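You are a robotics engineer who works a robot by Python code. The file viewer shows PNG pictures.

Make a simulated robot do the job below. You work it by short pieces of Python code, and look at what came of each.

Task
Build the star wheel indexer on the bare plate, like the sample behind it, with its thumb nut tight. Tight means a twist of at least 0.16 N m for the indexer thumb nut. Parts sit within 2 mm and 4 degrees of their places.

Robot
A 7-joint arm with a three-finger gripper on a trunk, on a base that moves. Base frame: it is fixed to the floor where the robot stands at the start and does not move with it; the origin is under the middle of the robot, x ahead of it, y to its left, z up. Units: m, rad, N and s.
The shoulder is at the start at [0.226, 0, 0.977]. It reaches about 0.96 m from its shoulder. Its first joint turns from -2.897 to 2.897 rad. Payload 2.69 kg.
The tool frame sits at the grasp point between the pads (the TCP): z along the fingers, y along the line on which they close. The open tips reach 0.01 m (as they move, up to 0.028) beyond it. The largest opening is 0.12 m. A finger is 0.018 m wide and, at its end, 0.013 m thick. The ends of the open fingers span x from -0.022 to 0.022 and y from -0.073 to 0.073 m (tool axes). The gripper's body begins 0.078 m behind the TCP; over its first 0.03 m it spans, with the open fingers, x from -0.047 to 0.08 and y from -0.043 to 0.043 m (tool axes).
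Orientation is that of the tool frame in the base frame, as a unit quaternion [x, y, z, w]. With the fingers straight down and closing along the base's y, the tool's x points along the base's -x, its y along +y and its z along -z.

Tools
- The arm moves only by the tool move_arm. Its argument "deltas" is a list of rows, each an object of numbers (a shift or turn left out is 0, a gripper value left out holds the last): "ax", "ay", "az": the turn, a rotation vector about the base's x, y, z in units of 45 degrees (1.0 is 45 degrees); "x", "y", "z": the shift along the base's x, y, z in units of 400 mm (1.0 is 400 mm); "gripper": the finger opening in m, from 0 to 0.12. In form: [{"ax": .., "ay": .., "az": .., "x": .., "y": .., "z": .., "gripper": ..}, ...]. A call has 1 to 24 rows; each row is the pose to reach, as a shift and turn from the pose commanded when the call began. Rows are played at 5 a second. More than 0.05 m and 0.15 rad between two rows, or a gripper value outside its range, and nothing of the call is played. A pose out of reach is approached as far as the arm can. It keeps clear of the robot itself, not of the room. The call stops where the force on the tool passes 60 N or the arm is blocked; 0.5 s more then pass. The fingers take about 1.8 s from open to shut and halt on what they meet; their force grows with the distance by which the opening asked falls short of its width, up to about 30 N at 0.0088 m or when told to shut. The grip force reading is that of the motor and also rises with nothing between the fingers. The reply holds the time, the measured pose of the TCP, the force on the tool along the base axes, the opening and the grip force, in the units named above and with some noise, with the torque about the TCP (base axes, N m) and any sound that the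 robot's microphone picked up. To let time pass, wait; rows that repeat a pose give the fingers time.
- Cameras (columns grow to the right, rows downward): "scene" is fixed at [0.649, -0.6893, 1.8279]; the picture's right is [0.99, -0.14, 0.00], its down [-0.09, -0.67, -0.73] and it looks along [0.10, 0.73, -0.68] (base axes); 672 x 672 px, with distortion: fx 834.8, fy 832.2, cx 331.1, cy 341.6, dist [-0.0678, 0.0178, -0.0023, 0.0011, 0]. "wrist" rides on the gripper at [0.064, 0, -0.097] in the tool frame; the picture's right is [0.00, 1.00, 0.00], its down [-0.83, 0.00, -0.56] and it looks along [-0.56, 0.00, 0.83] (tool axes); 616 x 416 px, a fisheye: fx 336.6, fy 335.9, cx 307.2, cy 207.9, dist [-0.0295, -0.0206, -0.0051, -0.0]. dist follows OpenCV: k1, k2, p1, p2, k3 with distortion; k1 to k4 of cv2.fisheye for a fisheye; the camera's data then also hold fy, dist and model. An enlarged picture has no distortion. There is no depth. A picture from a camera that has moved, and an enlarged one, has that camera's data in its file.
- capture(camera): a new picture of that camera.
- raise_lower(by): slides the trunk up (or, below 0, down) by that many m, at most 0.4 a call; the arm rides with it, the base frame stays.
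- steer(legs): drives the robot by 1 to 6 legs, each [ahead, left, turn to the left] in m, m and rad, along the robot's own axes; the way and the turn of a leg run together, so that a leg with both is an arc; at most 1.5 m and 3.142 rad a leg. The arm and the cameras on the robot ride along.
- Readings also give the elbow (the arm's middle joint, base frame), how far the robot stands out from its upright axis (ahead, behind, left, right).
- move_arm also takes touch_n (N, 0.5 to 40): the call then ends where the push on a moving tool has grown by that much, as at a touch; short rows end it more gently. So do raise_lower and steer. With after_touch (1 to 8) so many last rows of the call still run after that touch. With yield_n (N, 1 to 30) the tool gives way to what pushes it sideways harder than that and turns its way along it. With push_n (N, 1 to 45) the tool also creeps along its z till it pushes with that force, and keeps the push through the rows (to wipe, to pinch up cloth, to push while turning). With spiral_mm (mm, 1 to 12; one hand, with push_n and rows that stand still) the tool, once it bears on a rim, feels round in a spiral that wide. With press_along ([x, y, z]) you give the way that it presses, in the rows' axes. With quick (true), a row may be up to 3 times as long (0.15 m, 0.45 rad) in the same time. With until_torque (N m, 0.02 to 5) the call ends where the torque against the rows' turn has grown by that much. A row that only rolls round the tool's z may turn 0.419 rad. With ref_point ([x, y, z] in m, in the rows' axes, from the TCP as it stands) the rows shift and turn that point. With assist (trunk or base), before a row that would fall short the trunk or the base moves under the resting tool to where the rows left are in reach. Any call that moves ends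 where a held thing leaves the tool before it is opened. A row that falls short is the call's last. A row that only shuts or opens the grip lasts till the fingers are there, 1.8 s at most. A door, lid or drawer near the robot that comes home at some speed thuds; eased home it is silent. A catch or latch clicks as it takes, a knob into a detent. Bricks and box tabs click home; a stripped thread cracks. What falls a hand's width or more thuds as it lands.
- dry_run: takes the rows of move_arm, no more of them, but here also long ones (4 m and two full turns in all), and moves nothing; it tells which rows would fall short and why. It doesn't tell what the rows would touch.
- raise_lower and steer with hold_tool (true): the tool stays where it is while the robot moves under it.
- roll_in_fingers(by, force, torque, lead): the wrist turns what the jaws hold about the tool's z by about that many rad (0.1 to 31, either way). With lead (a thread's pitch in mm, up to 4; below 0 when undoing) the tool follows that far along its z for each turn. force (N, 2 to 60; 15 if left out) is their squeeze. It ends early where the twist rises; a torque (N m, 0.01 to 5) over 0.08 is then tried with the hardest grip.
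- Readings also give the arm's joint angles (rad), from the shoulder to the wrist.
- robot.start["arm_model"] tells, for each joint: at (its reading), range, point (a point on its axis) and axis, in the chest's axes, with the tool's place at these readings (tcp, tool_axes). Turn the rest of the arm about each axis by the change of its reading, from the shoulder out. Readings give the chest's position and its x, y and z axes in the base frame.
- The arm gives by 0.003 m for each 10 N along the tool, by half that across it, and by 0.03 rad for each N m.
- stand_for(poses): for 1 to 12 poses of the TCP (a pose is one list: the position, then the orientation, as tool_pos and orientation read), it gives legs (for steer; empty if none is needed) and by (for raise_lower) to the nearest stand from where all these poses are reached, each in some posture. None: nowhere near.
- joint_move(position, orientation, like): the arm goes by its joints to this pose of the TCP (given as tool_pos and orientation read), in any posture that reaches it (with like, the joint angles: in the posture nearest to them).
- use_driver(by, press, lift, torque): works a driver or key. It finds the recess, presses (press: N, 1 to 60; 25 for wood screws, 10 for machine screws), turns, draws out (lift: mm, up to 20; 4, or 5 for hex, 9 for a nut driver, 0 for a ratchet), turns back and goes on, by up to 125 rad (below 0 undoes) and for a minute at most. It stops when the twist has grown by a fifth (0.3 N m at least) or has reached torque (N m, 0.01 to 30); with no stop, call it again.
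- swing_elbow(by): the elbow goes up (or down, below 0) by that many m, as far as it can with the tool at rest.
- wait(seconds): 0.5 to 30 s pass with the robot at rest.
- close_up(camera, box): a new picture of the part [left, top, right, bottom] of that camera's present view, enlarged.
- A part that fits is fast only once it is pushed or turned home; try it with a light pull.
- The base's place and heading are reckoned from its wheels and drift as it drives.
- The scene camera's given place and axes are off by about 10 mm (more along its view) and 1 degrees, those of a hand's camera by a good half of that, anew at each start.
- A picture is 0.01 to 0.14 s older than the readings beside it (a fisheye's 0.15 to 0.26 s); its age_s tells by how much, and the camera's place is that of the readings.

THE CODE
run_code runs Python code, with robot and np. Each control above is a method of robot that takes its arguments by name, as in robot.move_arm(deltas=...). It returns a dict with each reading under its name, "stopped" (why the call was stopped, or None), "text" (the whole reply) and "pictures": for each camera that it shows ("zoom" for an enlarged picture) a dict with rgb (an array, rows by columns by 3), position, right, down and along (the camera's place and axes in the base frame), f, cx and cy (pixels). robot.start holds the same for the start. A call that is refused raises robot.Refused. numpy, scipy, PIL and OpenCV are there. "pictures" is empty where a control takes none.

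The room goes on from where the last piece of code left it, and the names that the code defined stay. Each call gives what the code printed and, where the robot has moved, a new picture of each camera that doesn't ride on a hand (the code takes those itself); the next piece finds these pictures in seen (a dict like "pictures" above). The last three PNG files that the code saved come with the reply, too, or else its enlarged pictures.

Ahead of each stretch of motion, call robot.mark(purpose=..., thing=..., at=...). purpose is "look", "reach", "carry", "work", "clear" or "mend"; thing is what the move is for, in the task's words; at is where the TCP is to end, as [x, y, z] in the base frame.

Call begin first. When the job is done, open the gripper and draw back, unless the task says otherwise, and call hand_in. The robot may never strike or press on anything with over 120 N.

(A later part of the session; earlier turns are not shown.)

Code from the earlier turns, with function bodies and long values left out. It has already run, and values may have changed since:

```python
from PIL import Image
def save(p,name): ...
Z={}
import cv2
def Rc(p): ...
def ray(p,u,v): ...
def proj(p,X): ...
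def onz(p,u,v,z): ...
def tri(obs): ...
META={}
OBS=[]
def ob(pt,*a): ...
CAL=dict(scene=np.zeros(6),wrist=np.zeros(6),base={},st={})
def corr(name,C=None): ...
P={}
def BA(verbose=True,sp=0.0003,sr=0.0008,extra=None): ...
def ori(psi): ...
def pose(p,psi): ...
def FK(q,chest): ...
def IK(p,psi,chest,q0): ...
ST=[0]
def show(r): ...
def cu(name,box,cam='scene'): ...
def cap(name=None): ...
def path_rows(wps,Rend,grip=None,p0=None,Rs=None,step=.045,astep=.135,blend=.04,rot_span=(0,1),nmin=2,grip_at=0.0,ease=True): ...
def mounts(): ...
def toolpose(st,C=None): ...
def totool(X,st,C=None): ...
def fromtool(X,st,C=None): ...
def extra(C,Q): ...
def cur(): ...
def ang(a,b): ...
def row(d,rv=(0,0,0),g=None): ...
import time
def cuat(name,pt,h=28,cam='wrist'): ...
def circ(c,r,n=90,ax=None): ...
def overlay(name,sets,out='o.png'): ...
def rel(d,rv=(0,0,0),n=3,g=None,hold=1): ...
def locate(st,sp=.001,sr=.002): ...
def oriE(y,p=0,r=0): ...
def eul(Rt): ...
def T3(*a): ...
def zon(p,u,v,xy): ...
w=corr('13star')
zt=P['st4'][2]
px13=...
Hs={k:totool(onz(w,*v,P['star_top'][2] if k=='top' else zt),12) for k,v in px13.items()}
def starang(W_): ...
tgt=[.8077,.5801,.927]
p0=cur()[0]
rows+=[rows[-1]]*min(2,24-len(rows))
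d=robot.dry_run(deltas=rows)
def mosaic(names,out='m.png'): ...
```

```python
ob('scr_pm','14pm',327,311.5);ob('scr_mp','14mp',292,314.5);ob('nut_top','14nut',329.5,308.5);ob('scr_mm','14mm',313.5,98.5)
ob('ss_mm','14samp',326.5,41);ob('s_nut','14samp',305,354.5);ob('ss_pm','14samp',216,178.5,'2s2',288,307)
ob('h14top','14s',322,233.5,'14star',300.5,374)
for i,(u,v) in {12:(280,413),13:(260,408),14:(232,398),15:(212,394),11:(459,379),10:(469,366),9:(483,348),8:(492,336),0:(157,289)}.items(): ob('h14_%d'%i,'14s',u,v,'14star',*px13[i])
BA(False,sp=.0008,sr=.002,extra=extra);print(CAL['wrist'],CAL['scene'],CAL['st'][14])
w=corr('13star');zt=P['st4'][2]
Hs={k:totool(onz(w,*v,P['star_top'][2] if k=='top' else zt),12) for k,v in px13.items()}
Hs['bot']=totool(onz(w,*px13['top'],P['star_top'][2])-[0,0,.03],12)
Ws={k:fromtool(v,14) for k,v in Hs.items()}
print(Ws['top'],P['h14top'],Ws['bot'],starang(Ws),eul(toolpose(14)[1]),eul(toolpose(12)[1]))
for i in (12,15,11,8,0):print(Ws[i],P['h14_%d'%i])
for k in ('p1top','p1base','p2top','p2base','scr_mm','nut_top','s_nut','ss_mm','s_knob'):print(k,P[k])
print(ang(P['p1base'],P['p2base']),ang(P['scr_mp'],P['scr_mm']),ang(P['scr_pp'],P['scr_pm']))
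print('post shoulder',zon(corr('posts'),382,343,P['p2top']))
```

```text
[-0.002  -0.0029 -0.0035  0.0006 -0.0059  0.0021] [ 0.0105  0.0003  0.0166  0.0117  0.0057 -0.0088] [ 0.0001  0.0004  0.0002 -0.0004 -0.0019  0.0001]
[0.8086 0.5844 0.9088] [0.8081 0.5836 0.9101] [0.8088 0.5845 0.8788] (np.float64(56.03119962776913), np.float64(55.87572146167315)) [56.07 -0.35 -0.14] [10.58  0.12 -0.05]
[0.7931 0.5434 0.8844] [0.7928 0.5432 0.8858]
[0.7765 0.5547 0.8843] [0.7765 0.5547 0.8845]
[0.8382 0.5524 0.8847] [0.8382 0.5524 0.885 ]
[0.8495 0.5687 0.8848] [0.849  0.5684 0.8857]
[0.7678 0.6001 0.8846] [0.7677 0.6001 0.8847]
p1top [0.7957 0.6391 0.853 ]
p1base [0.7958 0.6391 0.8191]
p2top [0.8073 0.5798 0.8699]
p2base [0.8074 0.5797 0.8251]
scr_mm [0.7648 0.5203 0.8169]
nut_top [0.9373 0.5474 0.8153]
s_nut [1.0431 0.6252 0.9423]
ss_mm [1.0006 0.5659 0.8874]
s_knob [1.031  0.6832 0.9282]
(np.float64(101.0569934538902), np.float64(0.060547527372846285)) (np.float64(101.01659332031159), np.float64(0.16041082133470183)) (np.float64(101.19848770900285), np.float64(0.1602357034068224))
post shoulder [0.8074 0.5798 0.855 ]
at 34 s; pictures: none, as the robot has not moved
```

```python
def ortho(name,X,half,res):
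    n=int(half/res);g=np.arange(-n,n+1)*res;xx,yy=np.meshgrid(g,g)
    uv=proj(corr(name),np.c_[xx.ravel()+X[0],yy.ravel()+X[1],np.full(xx.size,X[2])]).astype(np.float32)
    return cv2.remap(cv2.cvtColor(Z[name]['rgb'],cv2.COLOR_RGB2GRAY),uv[:,0].reshape(xx.shape),uv[:,1].reshape(xx.shape),cv2.INTER_LINEAR,borderMode=cv2.BORDER_REPLICATE).astype(np.float32)
def auto(pt,ref,half=.0055,res=.00005,h=28):
    name='%d%s'%(ST[0],pt);cuat(name,pt,h)
    o=[o for o in OBS if o[0]==pt and o[1]==ref][0];Xr=onz(corr(ref),o[2],o[3],P[pt][2])
    T_=ortho(ref,Xr,half,res);I=ortho(name,P[pt],half+.005,res)
    m=cv2.matchTemplate(I,T_,cv2.TM_CCOEFF_NORMED);_,mx,_,(i,j)=cv2.minMaxLoc(m)
    X=P[pt]+[(i-(m.shape[1]-1)/2)*res,(j-(m.shape[0]-1)/2)*res,0];u,v=proj(corr(name),X)[0];print('  found',round(u,1),round(v,1),'score',round(mx,2))
    if mx>.6: ob(pt,name,float(u),float(v))
dv=np.r_[(P['p2top']-Ws['bot'])[:2],P['p2top'][2]+.002-Ws['bot'][2]];rv=(oriE(56.17,.12,-.05)*toolpose(14)[1].inv()).as_rotvec();print(dv,rv)
robot.mark(purpose='carry',thing='star wheel',at=list(map(float,cur()[0]+dv)))
r=robot.move_arm(deltas=rel(dv,rv,n=2,hold=2),ref_point=[0,0,-.048]);show(r);time.sleep(.5);cap()
for pt,ref in (('scr_pm','14pm'),('scr_mp','14mp'),('nut_top','14nut')): auto(pt,ref)
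auto('scr_mm','14mm',h=40)
locate(15,sr=.003);Ws={k:fromtool(v,15) for k,v in Hs.items()};print(P['p2top']-Ws['bot'],starang(Ws),eul(toolpose(15)[1]))
cu('15star',[255,80,375,200],'wrist');cu('15s',[268,215,358,305]);overlay('15s',[list(Ws.values())])
```

```text
[-0.0014 -0.0047 -0.0069] [-0.0059  0.0058  0.0017]
ST 15 stopped None | yaw,pitch,roll [56.1   0.3   0.16]
clock: 34.9
tool_pos: [0.8069, 0.5785, 0.9189]
orientation: [-0.47, 0.882, 0.0, -0.003]
force: [-0.6, 0.9, -2.9]
mean force: [0.38, 0.34, -1.7]
moment: [-0.01, -0.01, 0.04]
gripper_width: 0.015
grip_force: 27.2
joint angles: [-1.728, 1.841, 1.316, 1.801, 1.241, 1.752, 2.021]
elbow: [0.4574, 0.5976, 1.0785]
joints allow a turn about the tool's z of: [1.047, -1.047]
trunk travel left (down, up): [-0.553, 0.06]
robot x, y, heading: [0.2462, 0.2487, -0.0]
stands out: [0.609, 0.306, 0.418, 0.306]
chest position: [0.374, 0.2506, 0.9765]
chest axes: [[1.0, -0.0038, -0.0002], [0.0038, 1.0, -0.0001], [0.0002, 0.0001, 1.0]]
15scr_pm pred [324.9 319.2]
  found 329.3 321.1 score 1.0
15scr_mp pred [288.2 315.9]
  found 289.3 317.2 score 1.0
15nut_top pred [328.9 313.5]
  found 335.0 314.2 score 1.0
15scr_mm pred [309.1 170.3]
  found 310.5 175.9 score 1.0
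st 15 [-0.0003 -0.0001  0.0004 -0.0011 -0.0011 -0.0007] res [ 0.1  0.2 -0.2 -0.  -0.1  0.1  0.2 -0.2 -0.3 -0.1  0.4 -0.4 -0.4 -0.2]
[ 0.0002  0.0021 -0.0023] (np.float64(55.998854118293536), np.float64(55.84340272189203)) [56.04  0.29  0.17]
at 35 s; pictures: scene, 15star.png, 15s.png, o.png
```

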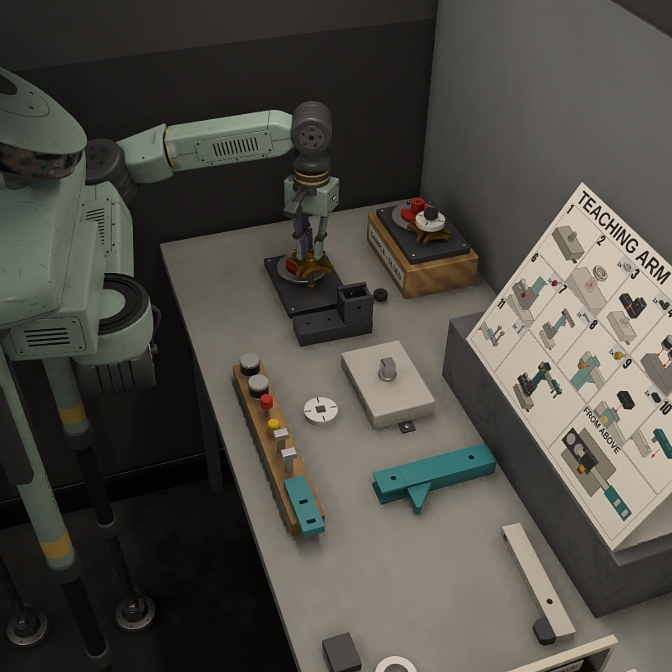

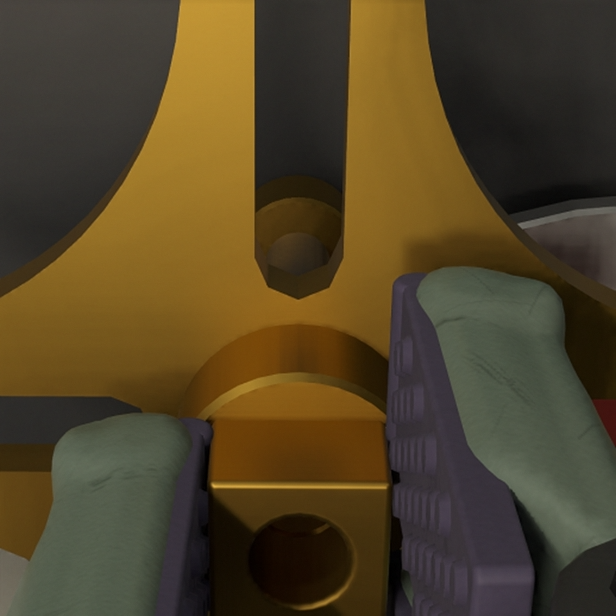

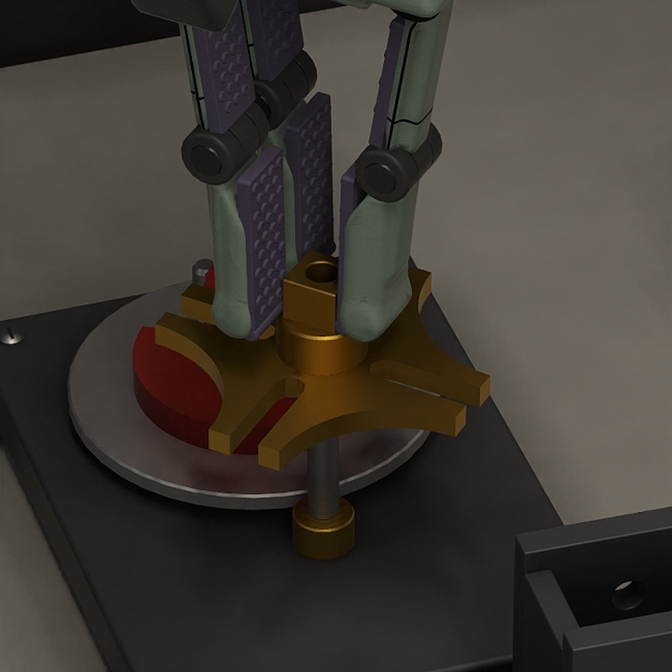

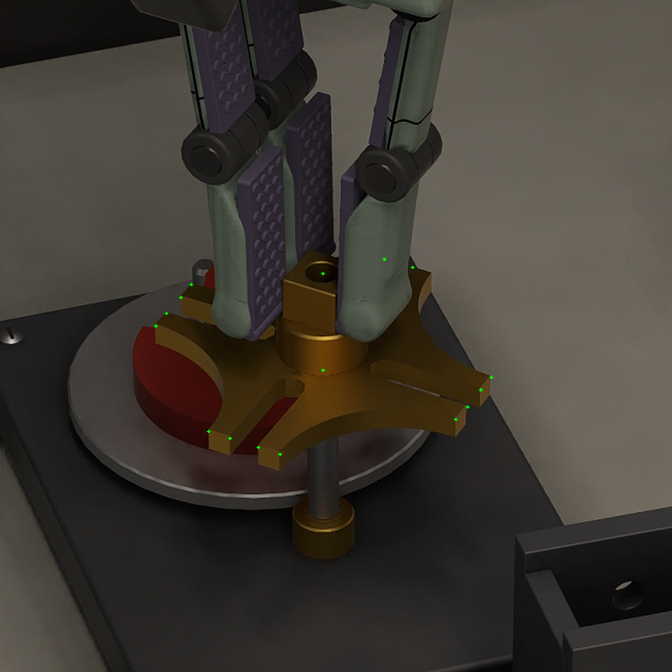

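```python
def loc_star(lms=(('scr_pm','14pm'),('scr_mp','14mp'),('nut_top','14nut'),('scr_mm','14mm'))):
    for pt,ref in lms: auto(pt,ref,h=40 if pt=='scr_mm' else 30)
    locate(ST[0],sr=.003)
robot.mark(purpose='carry',thing='star wheel',at=[.8073,.5798,.904])
rows=[row([.0002,.0014,-z]) for z in (.0008,.003,.006,.010,.0135,.015,.015)]
r=robot.move_arm(deltas=rows,touch_n=7);show(r);time.sleep(.5);cap();loc_star()
Ws={k:fromtool(v,ST[0]) for k,v in Hs.items()};print(P['p2base']-Ws['bot'],starang(Ws),eul(toolpose(ST[0])[1]))
cu('16star',[205,60,425,280],'wrist');cu('16s',[268,215,358,305]);
```

```text
ST 16 stopped None | yaw,pitch,roll [56.1   0.3   0.16]
clock: 36.5
tool_pos: [0.8082, 0.578, 0.9048]
orientation: [-0.47, 0.882, 0.0, -0.003]
force: [0.4, -0.7, -2.3]
moment: [-0.02, 0.02, 0.02]
gripper_width: 0.015
grip_force: 26.9
joint angles: [-1.73, 1.822, 1.337, 1.819, 1.264, 1.733, 2.016]
elbow: [0.4518, 0.6005, 1.0763]
joints allow a turn about the tool's z of: [1.047, -1.222]
trunk travel left (down, up): [-0.553, 0.06]
robot x, y, heading: [0.2462, 0.2487, -0.0]
stands out: [0.609, 0.306, 0.419, 0.306]
chest position: [0.374, 0.2505, 0.9765]
chest axes: [[1.0, -0.0039, -0.0001], [0.0039, 1.0, 0.0], [0.0001, 0.0, 1.0]]
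16scr_pm pred [321.9 322. ]
  found 332.7 329.9 score 1.0
16scr_mp pred [281.6 319.2]
  found 281.6 325.2 score 0.99
16nut_top pred [325.4 315.9]
  found 338.6 320.7 score 0.99
16scr_mm pred [308.3 152.4]
  found 314.4 170.4 score 1.0
st 16 [-0.0003 -0.0008  0.0007 -0.0014 -0.0007 -0.0004] res [ 0.2  0.2 -0.1  0.  -0.2 -0.  -0.  -0.2 -0.3 -0.8  0.7 -0.5 -0.2 -0.1]
[-0.      0.0011 -0.0325] (np.float64(56.02404810262464), np.float64(55.86849967598758)) [56.07  0.36  0.12]
at 37 s; pictures: scene, 16scr_mm.png, 16star.png, 16s.png
```

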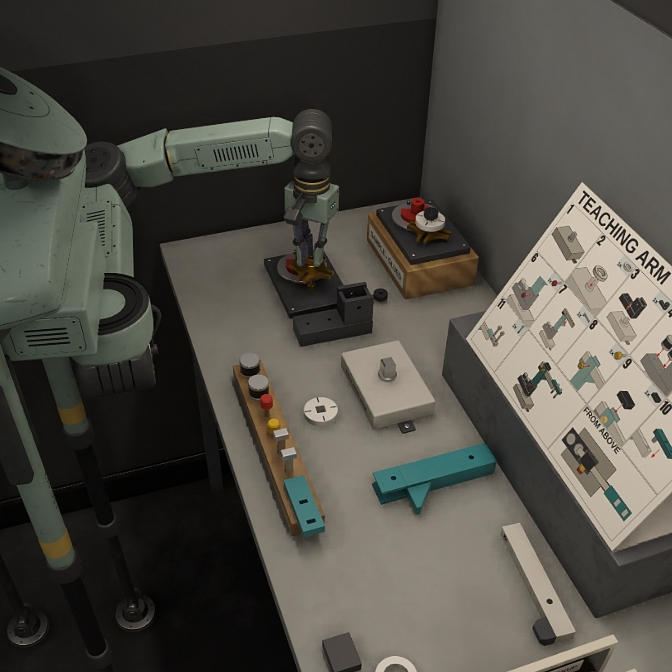

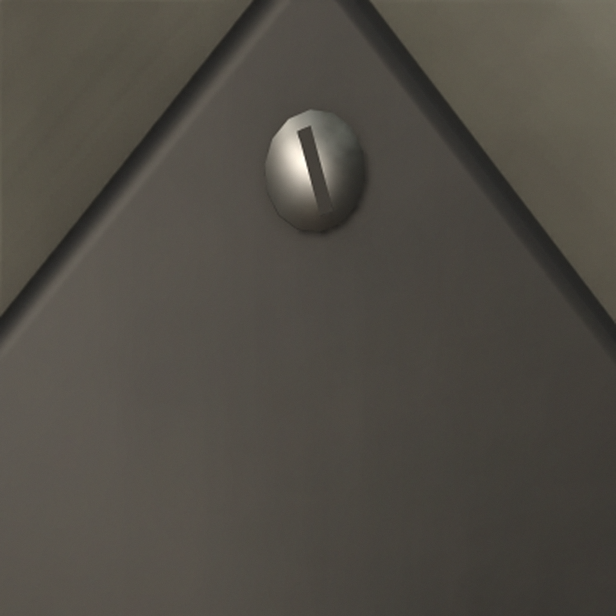

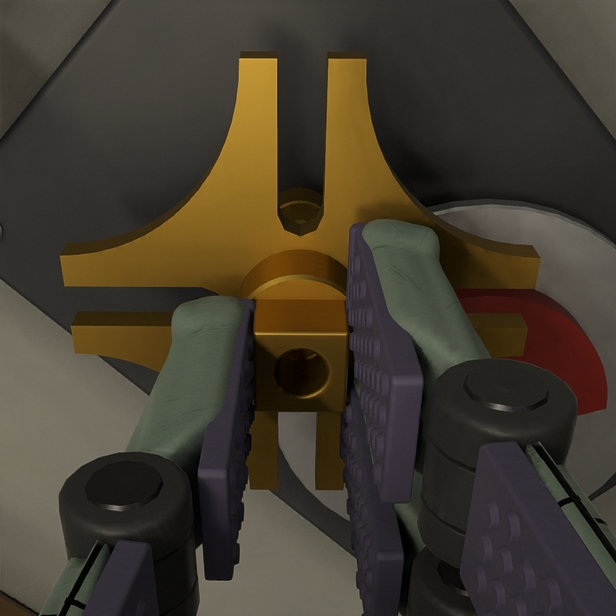

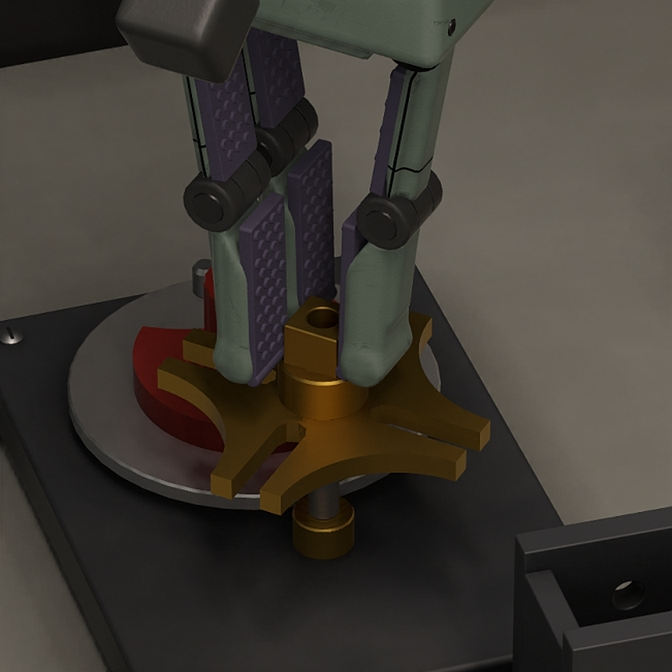

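```python
robot.mark(purpose='carry',thing='star wheel',at=[.8073,.5798,.873])
rows=[row([0,.0009,-z]) for z in (.001,.003,.006,.010,.015,.020,.023,.026,.029,.0315,.033,.0345)]
r=robot.move_arm(deltas=rows,touch_n=9);show(r);time.sleep(.5);cap();loc_star()
Ws={k:fromtool(v,ST[0]) for k,v in Hs.items()};print(P['p2base']-Ws['bot'],starang(Ws),eul(toolpose(ST[0])[1]))
cu('17star',[205,60,425,280],'wrist');cu('17s',[268,220,358,310]);
```

```text
ST 17 stopped stopped in row 5: the force on the tool changed by as much as was asked; the commanded pose now lies on the row's line, as far along as the tool got | yaw,pitch,roll [56.1   0.15  0.21]
clock: 37.9
tool_pos: [0.8074, 0.581, 0.9014]
orientation: [-0.47, 0.882, 0.001, -0.002]
force: [0.7, 0.4, -2.8]
moment: [0.05, -0.09, 0.02]
gripper_width: 0.015
grip_force: 26.9
joint angles: [-1.731, 1.817, 1.342, 1.82, 1.271, 1.73, 2.018]
elbow: [0.4513, 0.6006, 1.0709]
joints allow a turn about the tool's z of: [1.047, -1.222]
trunk travel left (down, up): [-0.554, 0.06]
robot x, y, heading: [0.2462, 0.2488, -0.0]
stands out: [0.609, 0.306, 0.419, 0.306]
chest position: [0.374, 0.2506, 0.9763]
chest axes: [[1.0, -0.0038, -0.0001], [0.0038, 1.0, 0.0], [0.0001, 0.0, 1.0]]
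stopped in row 5: the force on the tool changed by as much as was asked; the commanded pose now lies on the row's line, as far along as the tool got
17scr_pm pred [320.5 318.9]
  found 318.3 312.5 score 1.0
17scr_mp pred [286.8 317.1]
  found 286.6 313.5 score 0.99
17nut_top pred [332.  314.3]
  found 330.8 308.3 score 1.0
17scr_mm pred [303.8 151.3]
  found 299.9 143.9 score 1.0
st 17 [-0.0003  0.0006  0.0002 -0.0008 -0.0018 -0.0002] res [-0.2  0.2 -0.2 -0.2 -0.1  0.1  0.4 -0.  -0.3  0.6  0.2 -0.3 -0.6 -0.1]
[-0.0003 -0.0003 -0.0293] (np.float64(56.03927063589091), np.float64(55.884095474711614)) [56.08  0.24  0.12]
at 38 s; pictures: scene, 17scr_mm.png, 17star.png, 17s.png
```

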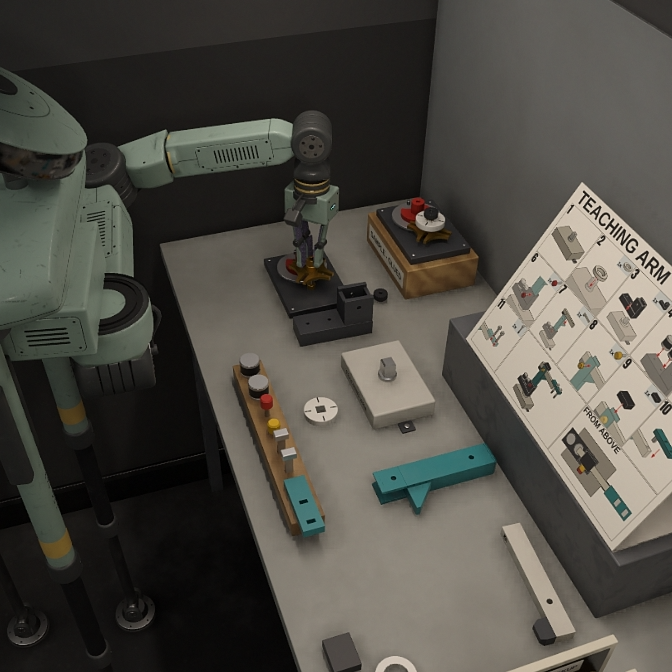

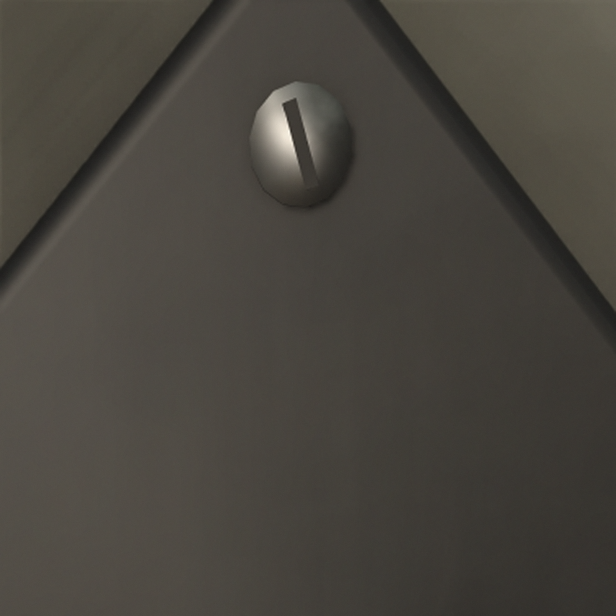

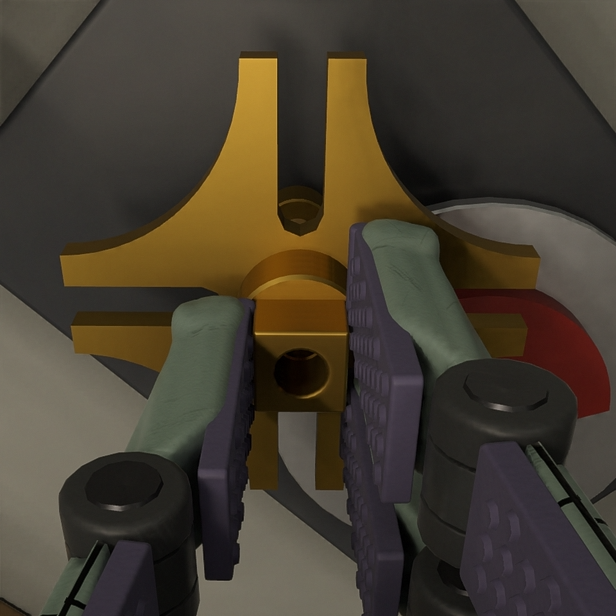

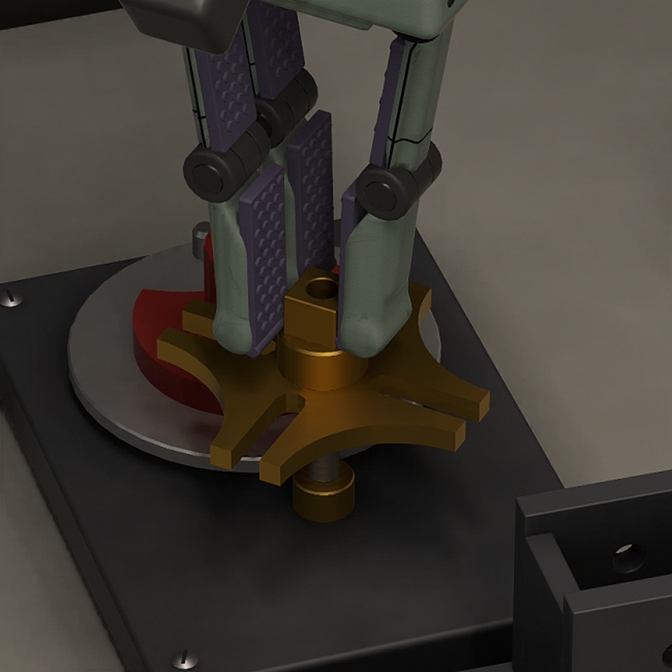

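```python
robot.mark(purpose='work',thing='star wheel',at=[.8073,.5798,.873])
r=robot.move_arm(deltas=[row([0,0,0])]*3,push_n=9,spiral_mm=1.5);show(r);time.sleep(.5);cap();loc_star()
Ws={k:fromtool(v,ST[0]) for k,v in Hs.items()};print(P['p2base']-Ws['bot'],starang(Ws),eul(toolpose(ST[0])[1]))
cu('18star',[205,60,425,280],'wrist');cu('18s',[268,220,358,310]);
```

```text
ST 18 stopped None | yaw,pitch,roll [55.28  0.05 -0.1 ]
clock: 57.0
tool_pos: [0.8054, 0.5796, 0.8714]
orientation: [-0.464, 0.886, -0.001, 0.0]
force: [3.2, 3.4, 5.6]
mean force: [2.15, 0.46, 5.07]
moment: [-0.01, -0.04, -0.01]
gripper_width: 0.015
grip_force: 27.3
joint angles: [-1.74, 1.77, 1.379, 1.859, 1.323, 1.693, 2.019]
elbow: [0.4498, 0.601, 1.055]
joints allow a turn about the tool's z of: [1.047, -1.92]
the tool went since the first touch: [-0.0001, -0.0001, -0.0002]
trunk travel left (down, up): [-0.554, 0.06]
robot x, y, heading: [0.2462, 0.2488, -0.0]
stands out: [0.608, 0.306, 0.421, 0.306]
chest position: [0.3744, 0.2501, 0.9772]
chest axes: [[1.0, -0.0039, 0.0002], [0.0039, 1.0, 0.0], [-0.0002, 0.0, 1.0]]
18scr_pm pred [322.7 322.3]
  found 312.8 303.3 score 0.97
18scr_mp pred [282.2 303.6]
  found 273.3 300.2 score 0.98
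18nut_top pred [336.  298.8]
  found 318.1 282.8 score 0.99
18scr_mm pred [308.3 148.4]
  found 309.8 127.8 score 0.99
st 18 [0.0008 0.0007 0.0001 0.0006 0.0012 0.0066] res [-0.6  0.6  0.1 -0.1  0.6 -0.3 -0.1 -0.1  0.8  0.7  0.1  0.2  0.4  2.2]
[ 0.     -0.0002  0.0005] (np.float64(55.65525950342488), np.float64(55.50061146804239)) [55.7   0.03  0.04]
at 57 s; pictures: scene, 18scr_mm.png, 18star.png, 18s.png
```

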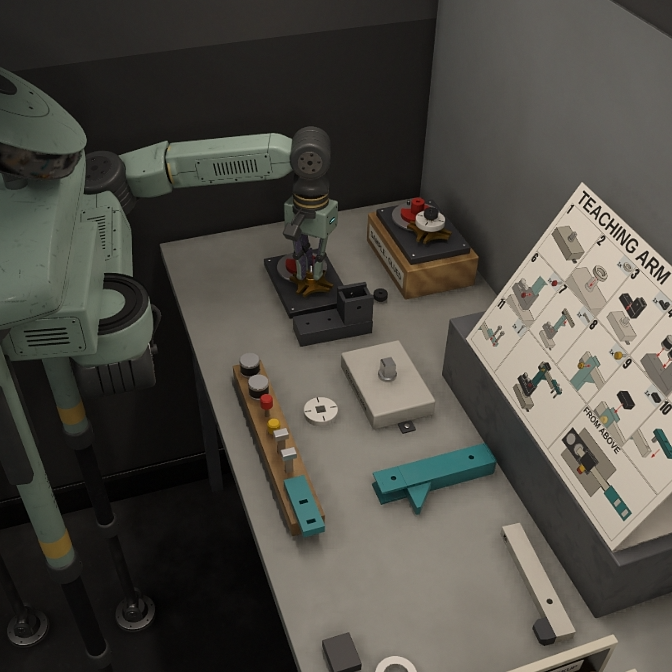

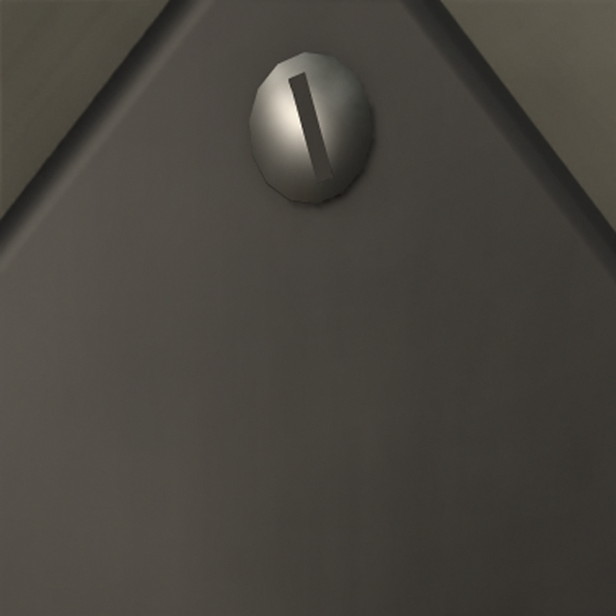

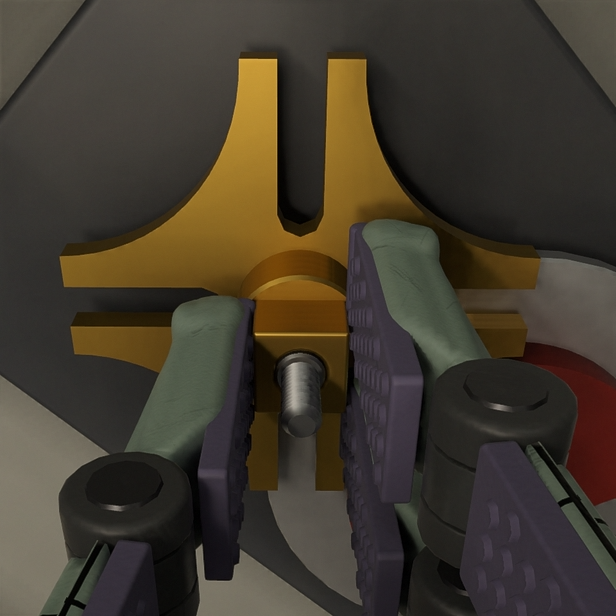

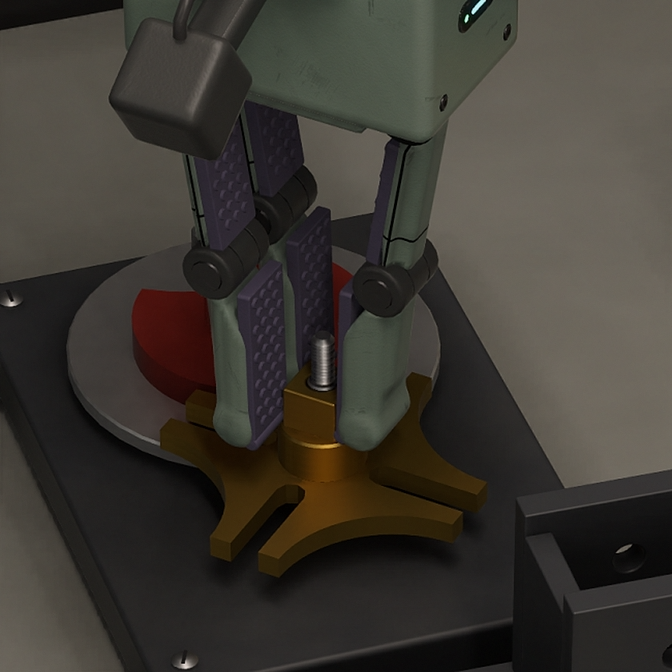

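```python
DC=np.mean([P[k] for k in ('dial_c_mm','dial_c_mp','dial_c_pp','dial_c_pm')],0);print(DC,ang(P['dial_px'],P['dial_mx']),ang(P['dial_py'],P['dial_my']))
robot.mark(purpose='clear',thing='star wheel',at=[.807,.58,.907])
r=robot.move_arm(deltas=[row([0,0,0],g=.028),row([0,0,.012],g=.028),row([0,0,.036],g=.035)]);show(r)
tgt=[float(DC[0]),float(DC[1])+.001,.862]
rows=path_rows([[.804,.55,.93],[.786,.28,.915],tgt],ori(20),grip=.076,rot_span=(0,.9));rows+=[rows[-1]]*2;print(len(rows))
d=robot.dry_run(deltas=rows);print(d['text'])
if 'every row is in reach' in d['text']:
    robot.mark(purpose='reach',thing='dial of the indexer',at=tgt)
    r=robot.move_arm(deltas=rows);show(r);time.sleep(.5);cap();print(cur()[0])
    cuat('20dial',DC,80);cu('20s',[268,230,348,310]);
```

```text
[0.7846 0.261  0.8114] (np.float64(5.894386632085785), np.float64(0.03202878979615926)) (np.float64(96.04083499693233), np.float64(0.03191502397188337))
ST 19 stopped None | yaw,pitch,roll [55.85  0.    0.  ]
clock: 59.5
tool_pos: [0.8067, 0.5779, 0.9059]
orientation: [-0.468, 0.883, 0.0, 0.0]
force: [0.9, 0.1, -0.6]
moment: [0.02, 0.02, 0.05]
gripper_width: 0.0348
grip_force: 0.1
joint angles: [-1.73, 1.815, 1.326, 1.822, 1.271, 1.738, 2.016]
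elbow: [0.4579, 0.5973, 1.0737]
joints allow a turn about the tool's z of: [1.047, -1.222]
trunk travel left (down, up): [-0.553, 0.06]
robot x, y, heading: [0.2462, 0.2487, -0.0]
stands out: [0.608, 0.306, 0.419, 0.306]
chest position: [0.3745, 0.2502, 0.9771]
chest axes: [[1.0, -0.0038, 0.0], [0.0038, 1.0, 0.0], [0.0, 0.0, 1.0]]
12
every row is in reach
ST 20 stopped None | yaw,pitch,roll [20.28  0.32  0.17]
clock: 62.1
tool_pos: [0.7841, 0.2634, 0.8617]
orientation: [-0.176, 0.984, 0.001, -0.003]
force: [0.3, 0.1, -0.1]
mean force: [0.08, 0.22, -0.39]
moment: [0.01, -0.03, 0.02]
gripper_width: 0.0758
grip_force: 0.0
joint angles: [-1.321, 1.895, 1.292, 2.374, 1.143, 1.527, 1.695]
elbow: [0.5896, 0.5697, 1.0985]
joints allow a turn about the tool's z of: [1.396, -0.698]
trunk travel left (down, up): [-0.553, 0.06]
robot x, y, heading: [0.2462, 0.2487, -0.0]
stands out: [0.587, 0.306, 0.39, 0.306]
chest position: [0.3745, 0.2501, 0.9767]
chest axes: [[1.0, -0.0039, 0.0], [0.0039, 1.0, 0.0], [0.0, 0.0, 1.0]]
[0.7844 0.2637 0.862 ]
20dial pred [308.8 327.4]
at 62 s; pictures: scene, W20.png, 20dial.png, 20s.png
```

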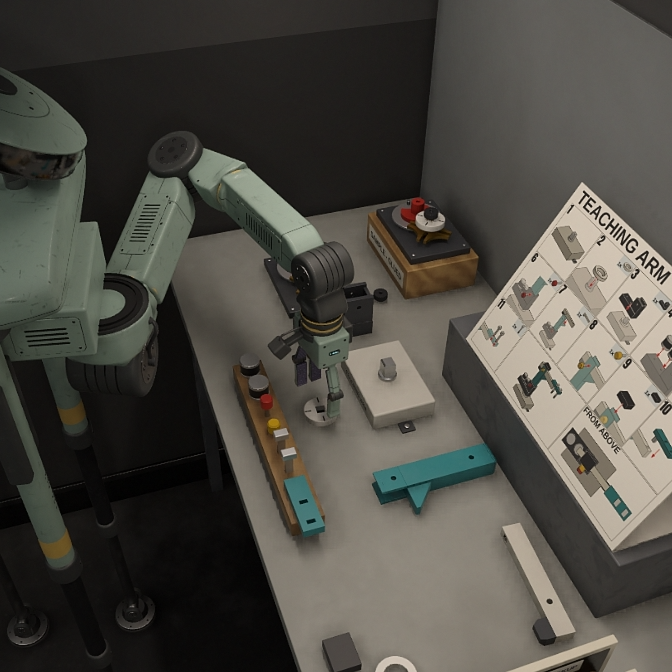

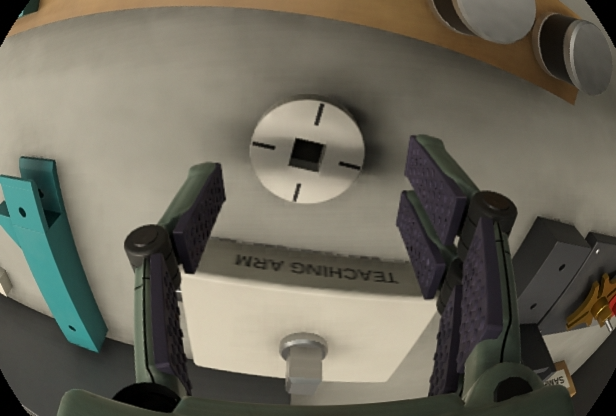

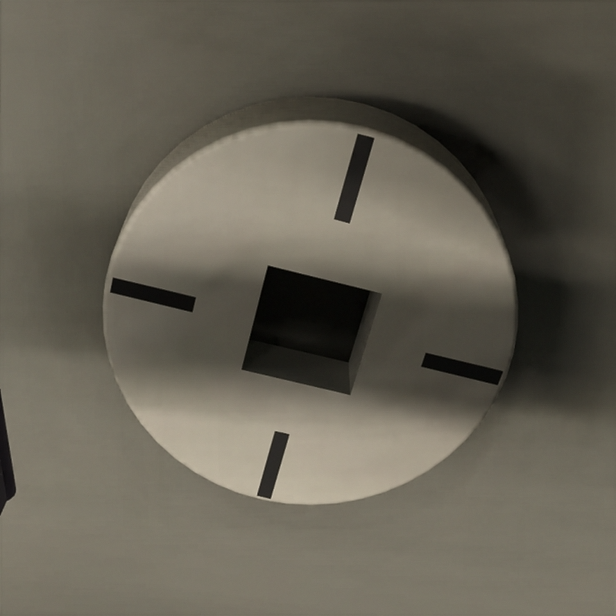

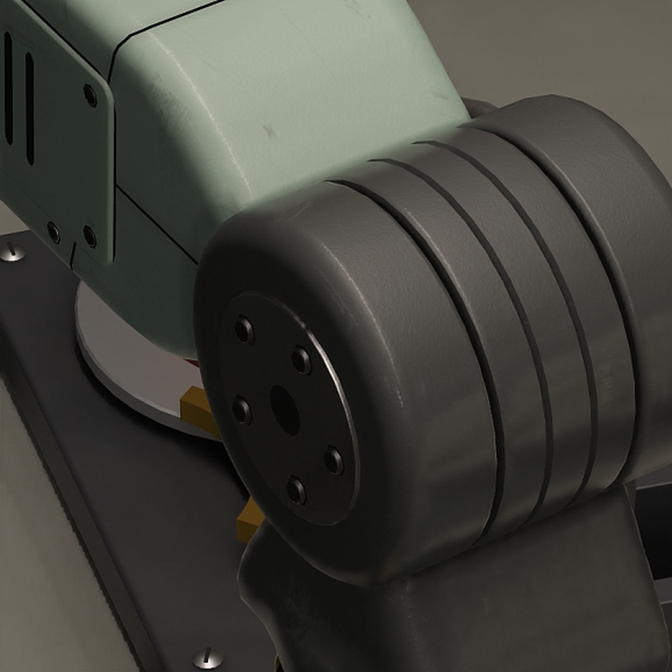

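```python
for k,(u,v) in dict(dial_mx=(341.5,221),dial_px=(282,433),dial_my=(194,304.5),dial_py=(423.5,359.5),dial_c_mm=(268,265.5),dial_c_mp=(381,293),dial_c_pp=(350,395),dial_c_pm=(242,369.5)).items(): ob(k,'20dial',u,v)
locate(20,sr=.002);p,Rt=toolpose(20);print(totool(DC,20),p,eul(Rt))
w=corr('20dial');print('dial d',np.linalg.norm(onz(w,103,320,DC[2])-onz(w,517,320,DC[2])),'bottom',zon(w,348,362,P['dial_c_pp']))
tgt=np.r_[DC[:2],.8295];dv=tgt-p;dv[:2]*=.8
robot.mark(purpose='reach',thing='dial of the indexer',at=list(map(float,tgt)))
r=robot.move_arm(deltas=rel(dv,(ori(20.2)*Rt.inv()).as_rotvec()*.6,n=4,hold=1));show(r);time.sleep(.5);cap();print(cur()[0])
cu('21dial',[205,70,425,290],'wrist');cu('21s',[280,360,360,440]);print(proj(corr('21dial'),[P[k] for k in ('dial_c_mm','dial_c_mp','dial_c_pp','dial_c_pm')]),totool(DC,21))
```

```text
st 20 [-0.0004 -0.0003 -0.0003 -0.0004  0.0003  0.0003] res [-0.  -0.5  0.1  0.1 -0.   0.4 -0.1 -0.4  0.   0.3  0.1  0.3  0.  -0.4 -0.1  0.  -0.4 -0.3 -0.3 -0.2  0.1  0.1]
[-0.0002 -0.0027  0.0503] [0.7839 0.2634 0.8617] [20.25  0.5   0.24]
dial d 0.05549946991978617 bottom [0.7914 0.2694 0.8011]
ST 21 stopped None | yaw,pitch,roll [20.51 -0.09 -0.13]
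clock: 63.3
tool_pos: [0.7826, 0.2629, 0.8277]
orientation: [-0.178, 0.984, -0.001, 0.001]
force: [-0.3, -0.5, 0.2]
moment: [0.0, -0.02, -0.02]
gripper_width: 0.0758
grip_force: 0.1
joint angles: [-1.309, 1.864, 1.379, 2.416, 1.234, 1.473, 1.663]
elbow: [0.5978, 0.5727, 1.0856]
joints allow a turn about the tool's z of: [1.396, -1.047]
trunk travel left (down, up): [-0.553, 0.06]
robot x, y, heading: [0.2462, 0.2487, -0.0]
stands out: [0.585, 0.306, 0.392, 0.306]
chest position: [0.3746, 0.2501, 0.9767]
chest axes: [[1.0, -0.0038, -0.0001], [0.0038, 1.0, 0.0], [0.0001, 0.0, 1.0]]
[0.7836 0.2622 0.8294]
[[256.3577 294.5478]
 [352.7247 316.9116]
 [325.347  396.561 ]
 [234.1197 376.7431]] [-0.0004 -0.0014  0.018 ]
at 63 s; pictures: scene, W21.png, 21dial.png, 21s.png
```

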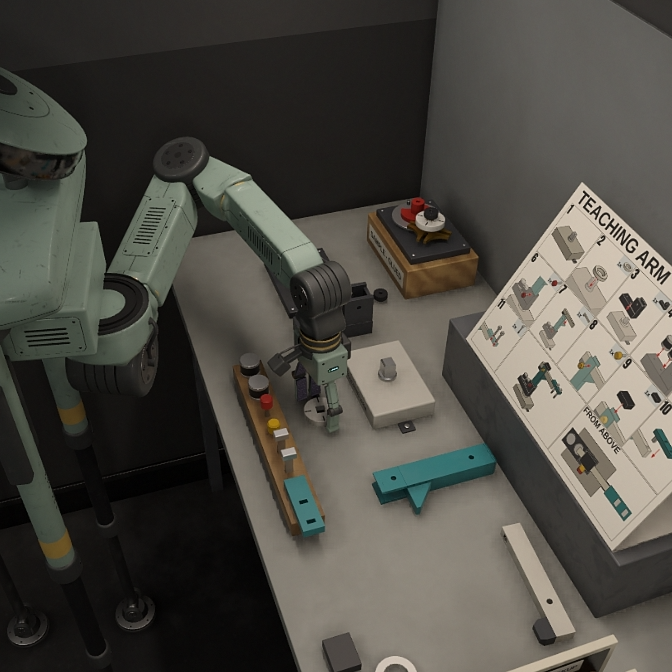

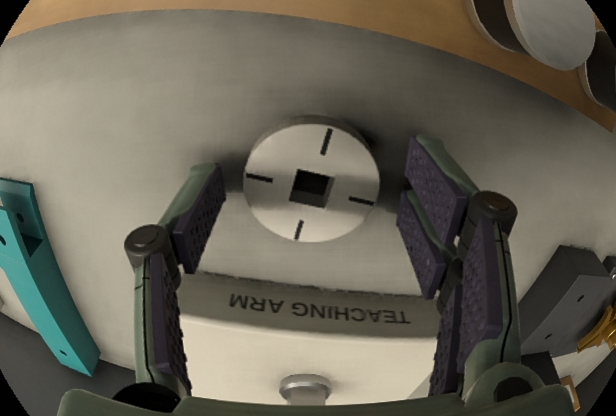

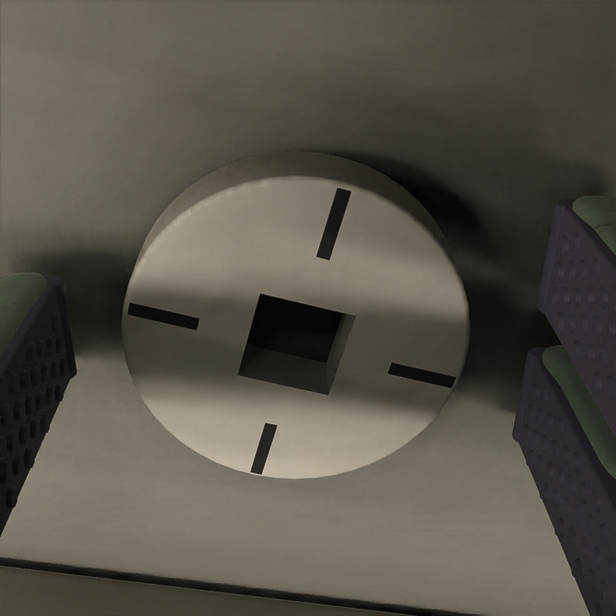

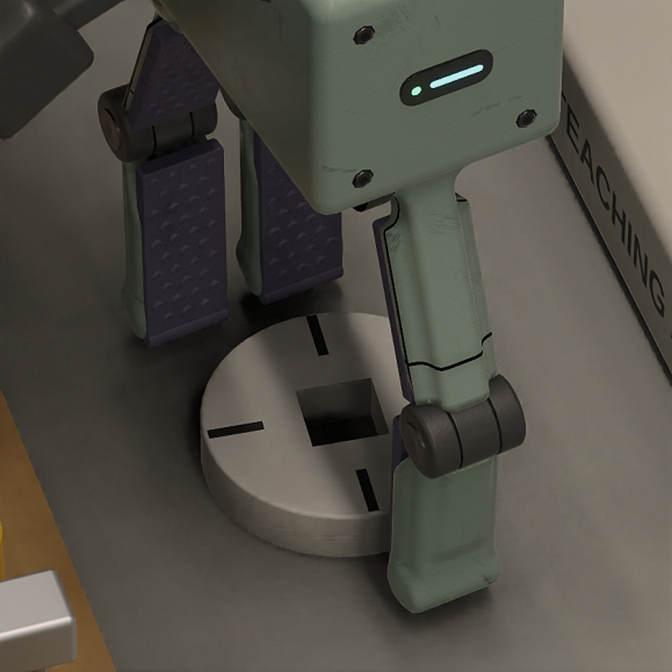

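```python
for k,(u,v) in dict(dial_mx=(323.5,258.5),dial_px=(271.5,424.5),dial_my=(198,324),dial_py=(390,368.5),dial_c_mm=(260.5,294),dial_c_mp=(355.5,316),dial_c_pp=(328.5,395),dial_c_pm=(238,375)).items(): ob(k,'21dial',u,v)
locate(21,sr=.002);print(totool(DC,21),eul(toolpose(21)[1]))
r=robot.move_arm(deltas=[row([0,0,0],g=.045)]);show(r);time.sleep(.5);cap();print(cur()[0])
cu('22dial',[205,70,425,290],'wrist');cu('22s',[280,360,360,440]);
```

```text
st 21 [-0.0001 -0.0006  0.0009 -0.0003 -0.0003  0.0002] res [-0.3 -0.7 -0.1  0.4 -0.3  0.4  0.4 -0.3 -0.1 -0.1  0.3  0.   0.   0.2 -0.   0.3 -0.1 -0.6  0.9 -0.1 -0.2  0.1]
[-0.0007 -0.0009  0.0189] [20.33  0.01 -0.18]
ST 22 stopped None | yaw,pitch,roll [20.51 -0.09 -0.13]
clock: 64.2
tool_pos: [0.7825, 0.2629, 0.8278]
orientation: [-0.178, 0.984, -0.001, 0.001]
force: [-1.4, -0.1, 0.3]
mean force: [-0.37, -0.03, 0.35]
moment: [-0.01, 0.0, -0.02]
gripper_width: 0.0544
grip_force: 27.3
joint angles: [-1.309, 1.864, 1.379, 2.416, 1.234, 1.473, 1.663]
elbow: [0.5978, 0.5727, 1.0856]
joints allow a turn about the tool's z of: [1.396, -1.047]
trunk travel left (down, up): [-0.553, 0.06]
robot x, y, heading: [0.2462, 0.2487, -0.0]
stands out: [0.585, 0.306, 0.392, 0.306]
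chest position: [0.3745, 0.2501, 0.9767]
chest axes: [[1.0, -0.0038, 0.0], [0.0038, 1.0, 0.0], [0.0, 0.0, 1.0]]
[0.7836 0.2623 0.8295]
at 64 s; pictures: scene, W22.png, 22dial.png, 22s.png
```

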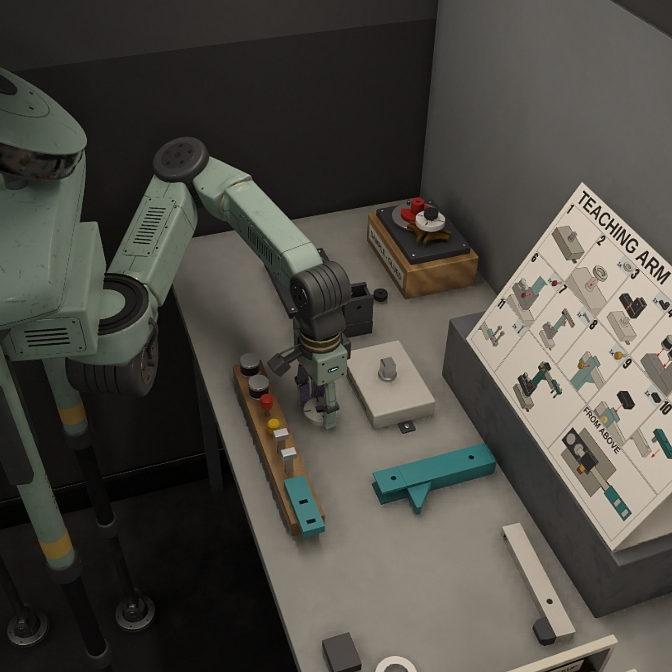

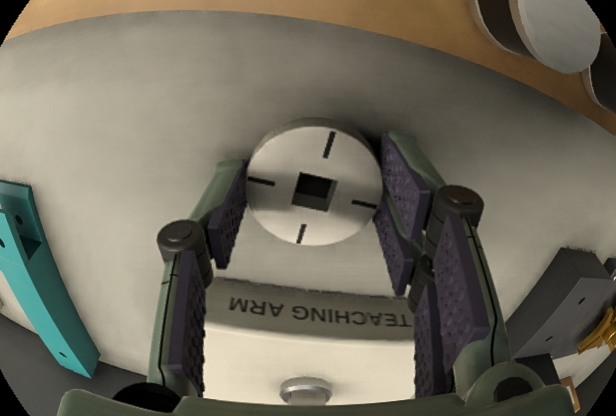

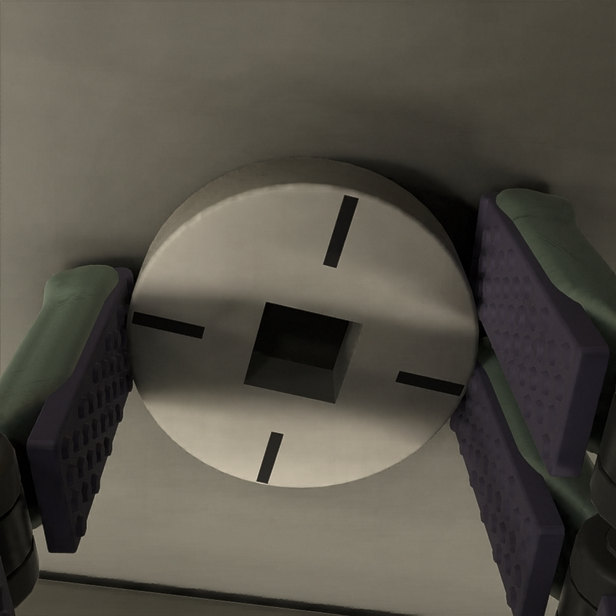

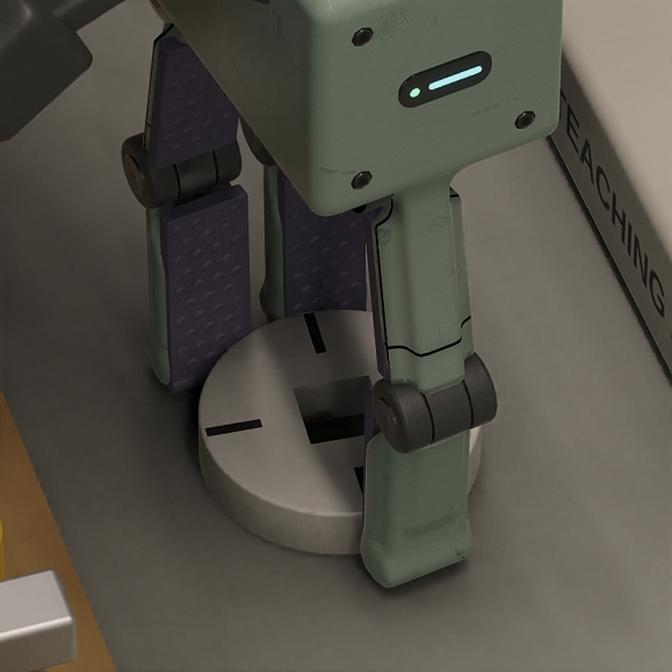

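```python
px22=dict(mx=(329.5,266),px=(277.5,433),my=(203.5,333),py=(397.5,377),mm=(266,302),mp=(362,323.5),pp=(335,403.5),pm=(244,383.5),omx=(351,197),opx=(262.5,482),omy=(134,317.5),opy=(462,390))
w=corr('22dial');Dw={k:onz(w,*v,DC[2]) for k,v in px22.items()}
def dang(D): return ang(D['opx'],D['omx'])[0],ang(D['opy'],D['omy'])[0]-90
Dw['c']=np.mean(list(Dw.values()),0);Dw['bot']=Dw['c']-[0,0,.012]
Hl={k:totool(v,22) for k,v in Dw.items()};print(dang(Dw),Hl['c'],eul(toolpose(22)[1]))
print(T3('22dial',*px22['mx'],'22s',262,423),T3('22dial',*px22['mm'],'22s',310,444),T3('22dial',*px22['py'],'22s',321,352))
psi=eul(toolpose(22)[1])[0]+55.7-np.mean(dang(Dw))
tgt=list(map(float,np.r_[P['p2top'][:2],.876]-ori(psi).apply(Hl['bot'])-[0,.0015,0]));print(psi,tgt)
p0=cur()[0]
rows=path_rows([p0+[.001,.01,.10],[.806,.565,.935],tgt],ori(psi),rot_span=(.15,.9));rows+=[rows[-1]]*2;print(len(rows))
d=robot.dry_run(deltas=rows);print(d['text'])
if 'every row is in reach' in d['text']:
    robot.mark(purpose='carry',thing='dial of the indexer',at=tgt)
    r=robot.move_arm(deltas=rows);show(r);time.sleep(.5);cap();print(cur()[0])
    cu('23dial',[205,50,425,270],'wrist');cu('23s',[268,220,358,310]);
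```

```text
(np.float64(6.1366078272806), np.float64(6.149696052664595)) [-0.0018  0.0001  0.0181] [20.33  0.   -0.15]
(array([0.769 , 0.2612, 0.8107]), [0.0006, 0.0006]) (array([0.7777, 0.2541, 0.8111]), [0.0007, 0.0007]) (array([0.7829, 0.2785, 0.8114]), [0.0007, 0.0007])
69.8868480600274 [0.8068865727959214, 0.5765530627618844, 0.9060579818243312]
14
every row is in reach
ST 23 stopped None | yaw,pitch,roll [69.64 -0.16  0.03]
clock: 67.1
tool_pos: [0.8069, 0.5762, 0.9039]
orientation: [-0.571, 0.821, 0.001, 0.001]
force: [-0.9, 0.3, 0.1]
mean force: [0.25, 0.15, -0.76]
moment: [0.01, 0.0, 0.0]
gripper_width: 0.0544
grip_force: 27.3
joint angles: [-1.744, 1.852, 1.36, 1.833, 1.244, 1.695, 1.782]
elbow: [0.4522, 0.5923, 1.0854]
joints allow a turn about the tool's z of: [1.222, -0.873]
trunk travel left (down, up): [-0.553, 0.06]
robot x, y, heading: [0.2462, 0.2487, -0.0]
stands out: [0.606, 0.306, 0.417, 0.306]
chest position: [0.3745, 0.2501, 0.9769]
chest axes: [[1.0, -0.0038, 0.0], [0.0038, 1.0, 0.0], [0.0, 0.0, 1.0]]
[0.807  0.5771 0.9038]
at 67 s; pictures: scene, W23.png, 23dial.png, 23s.png
```

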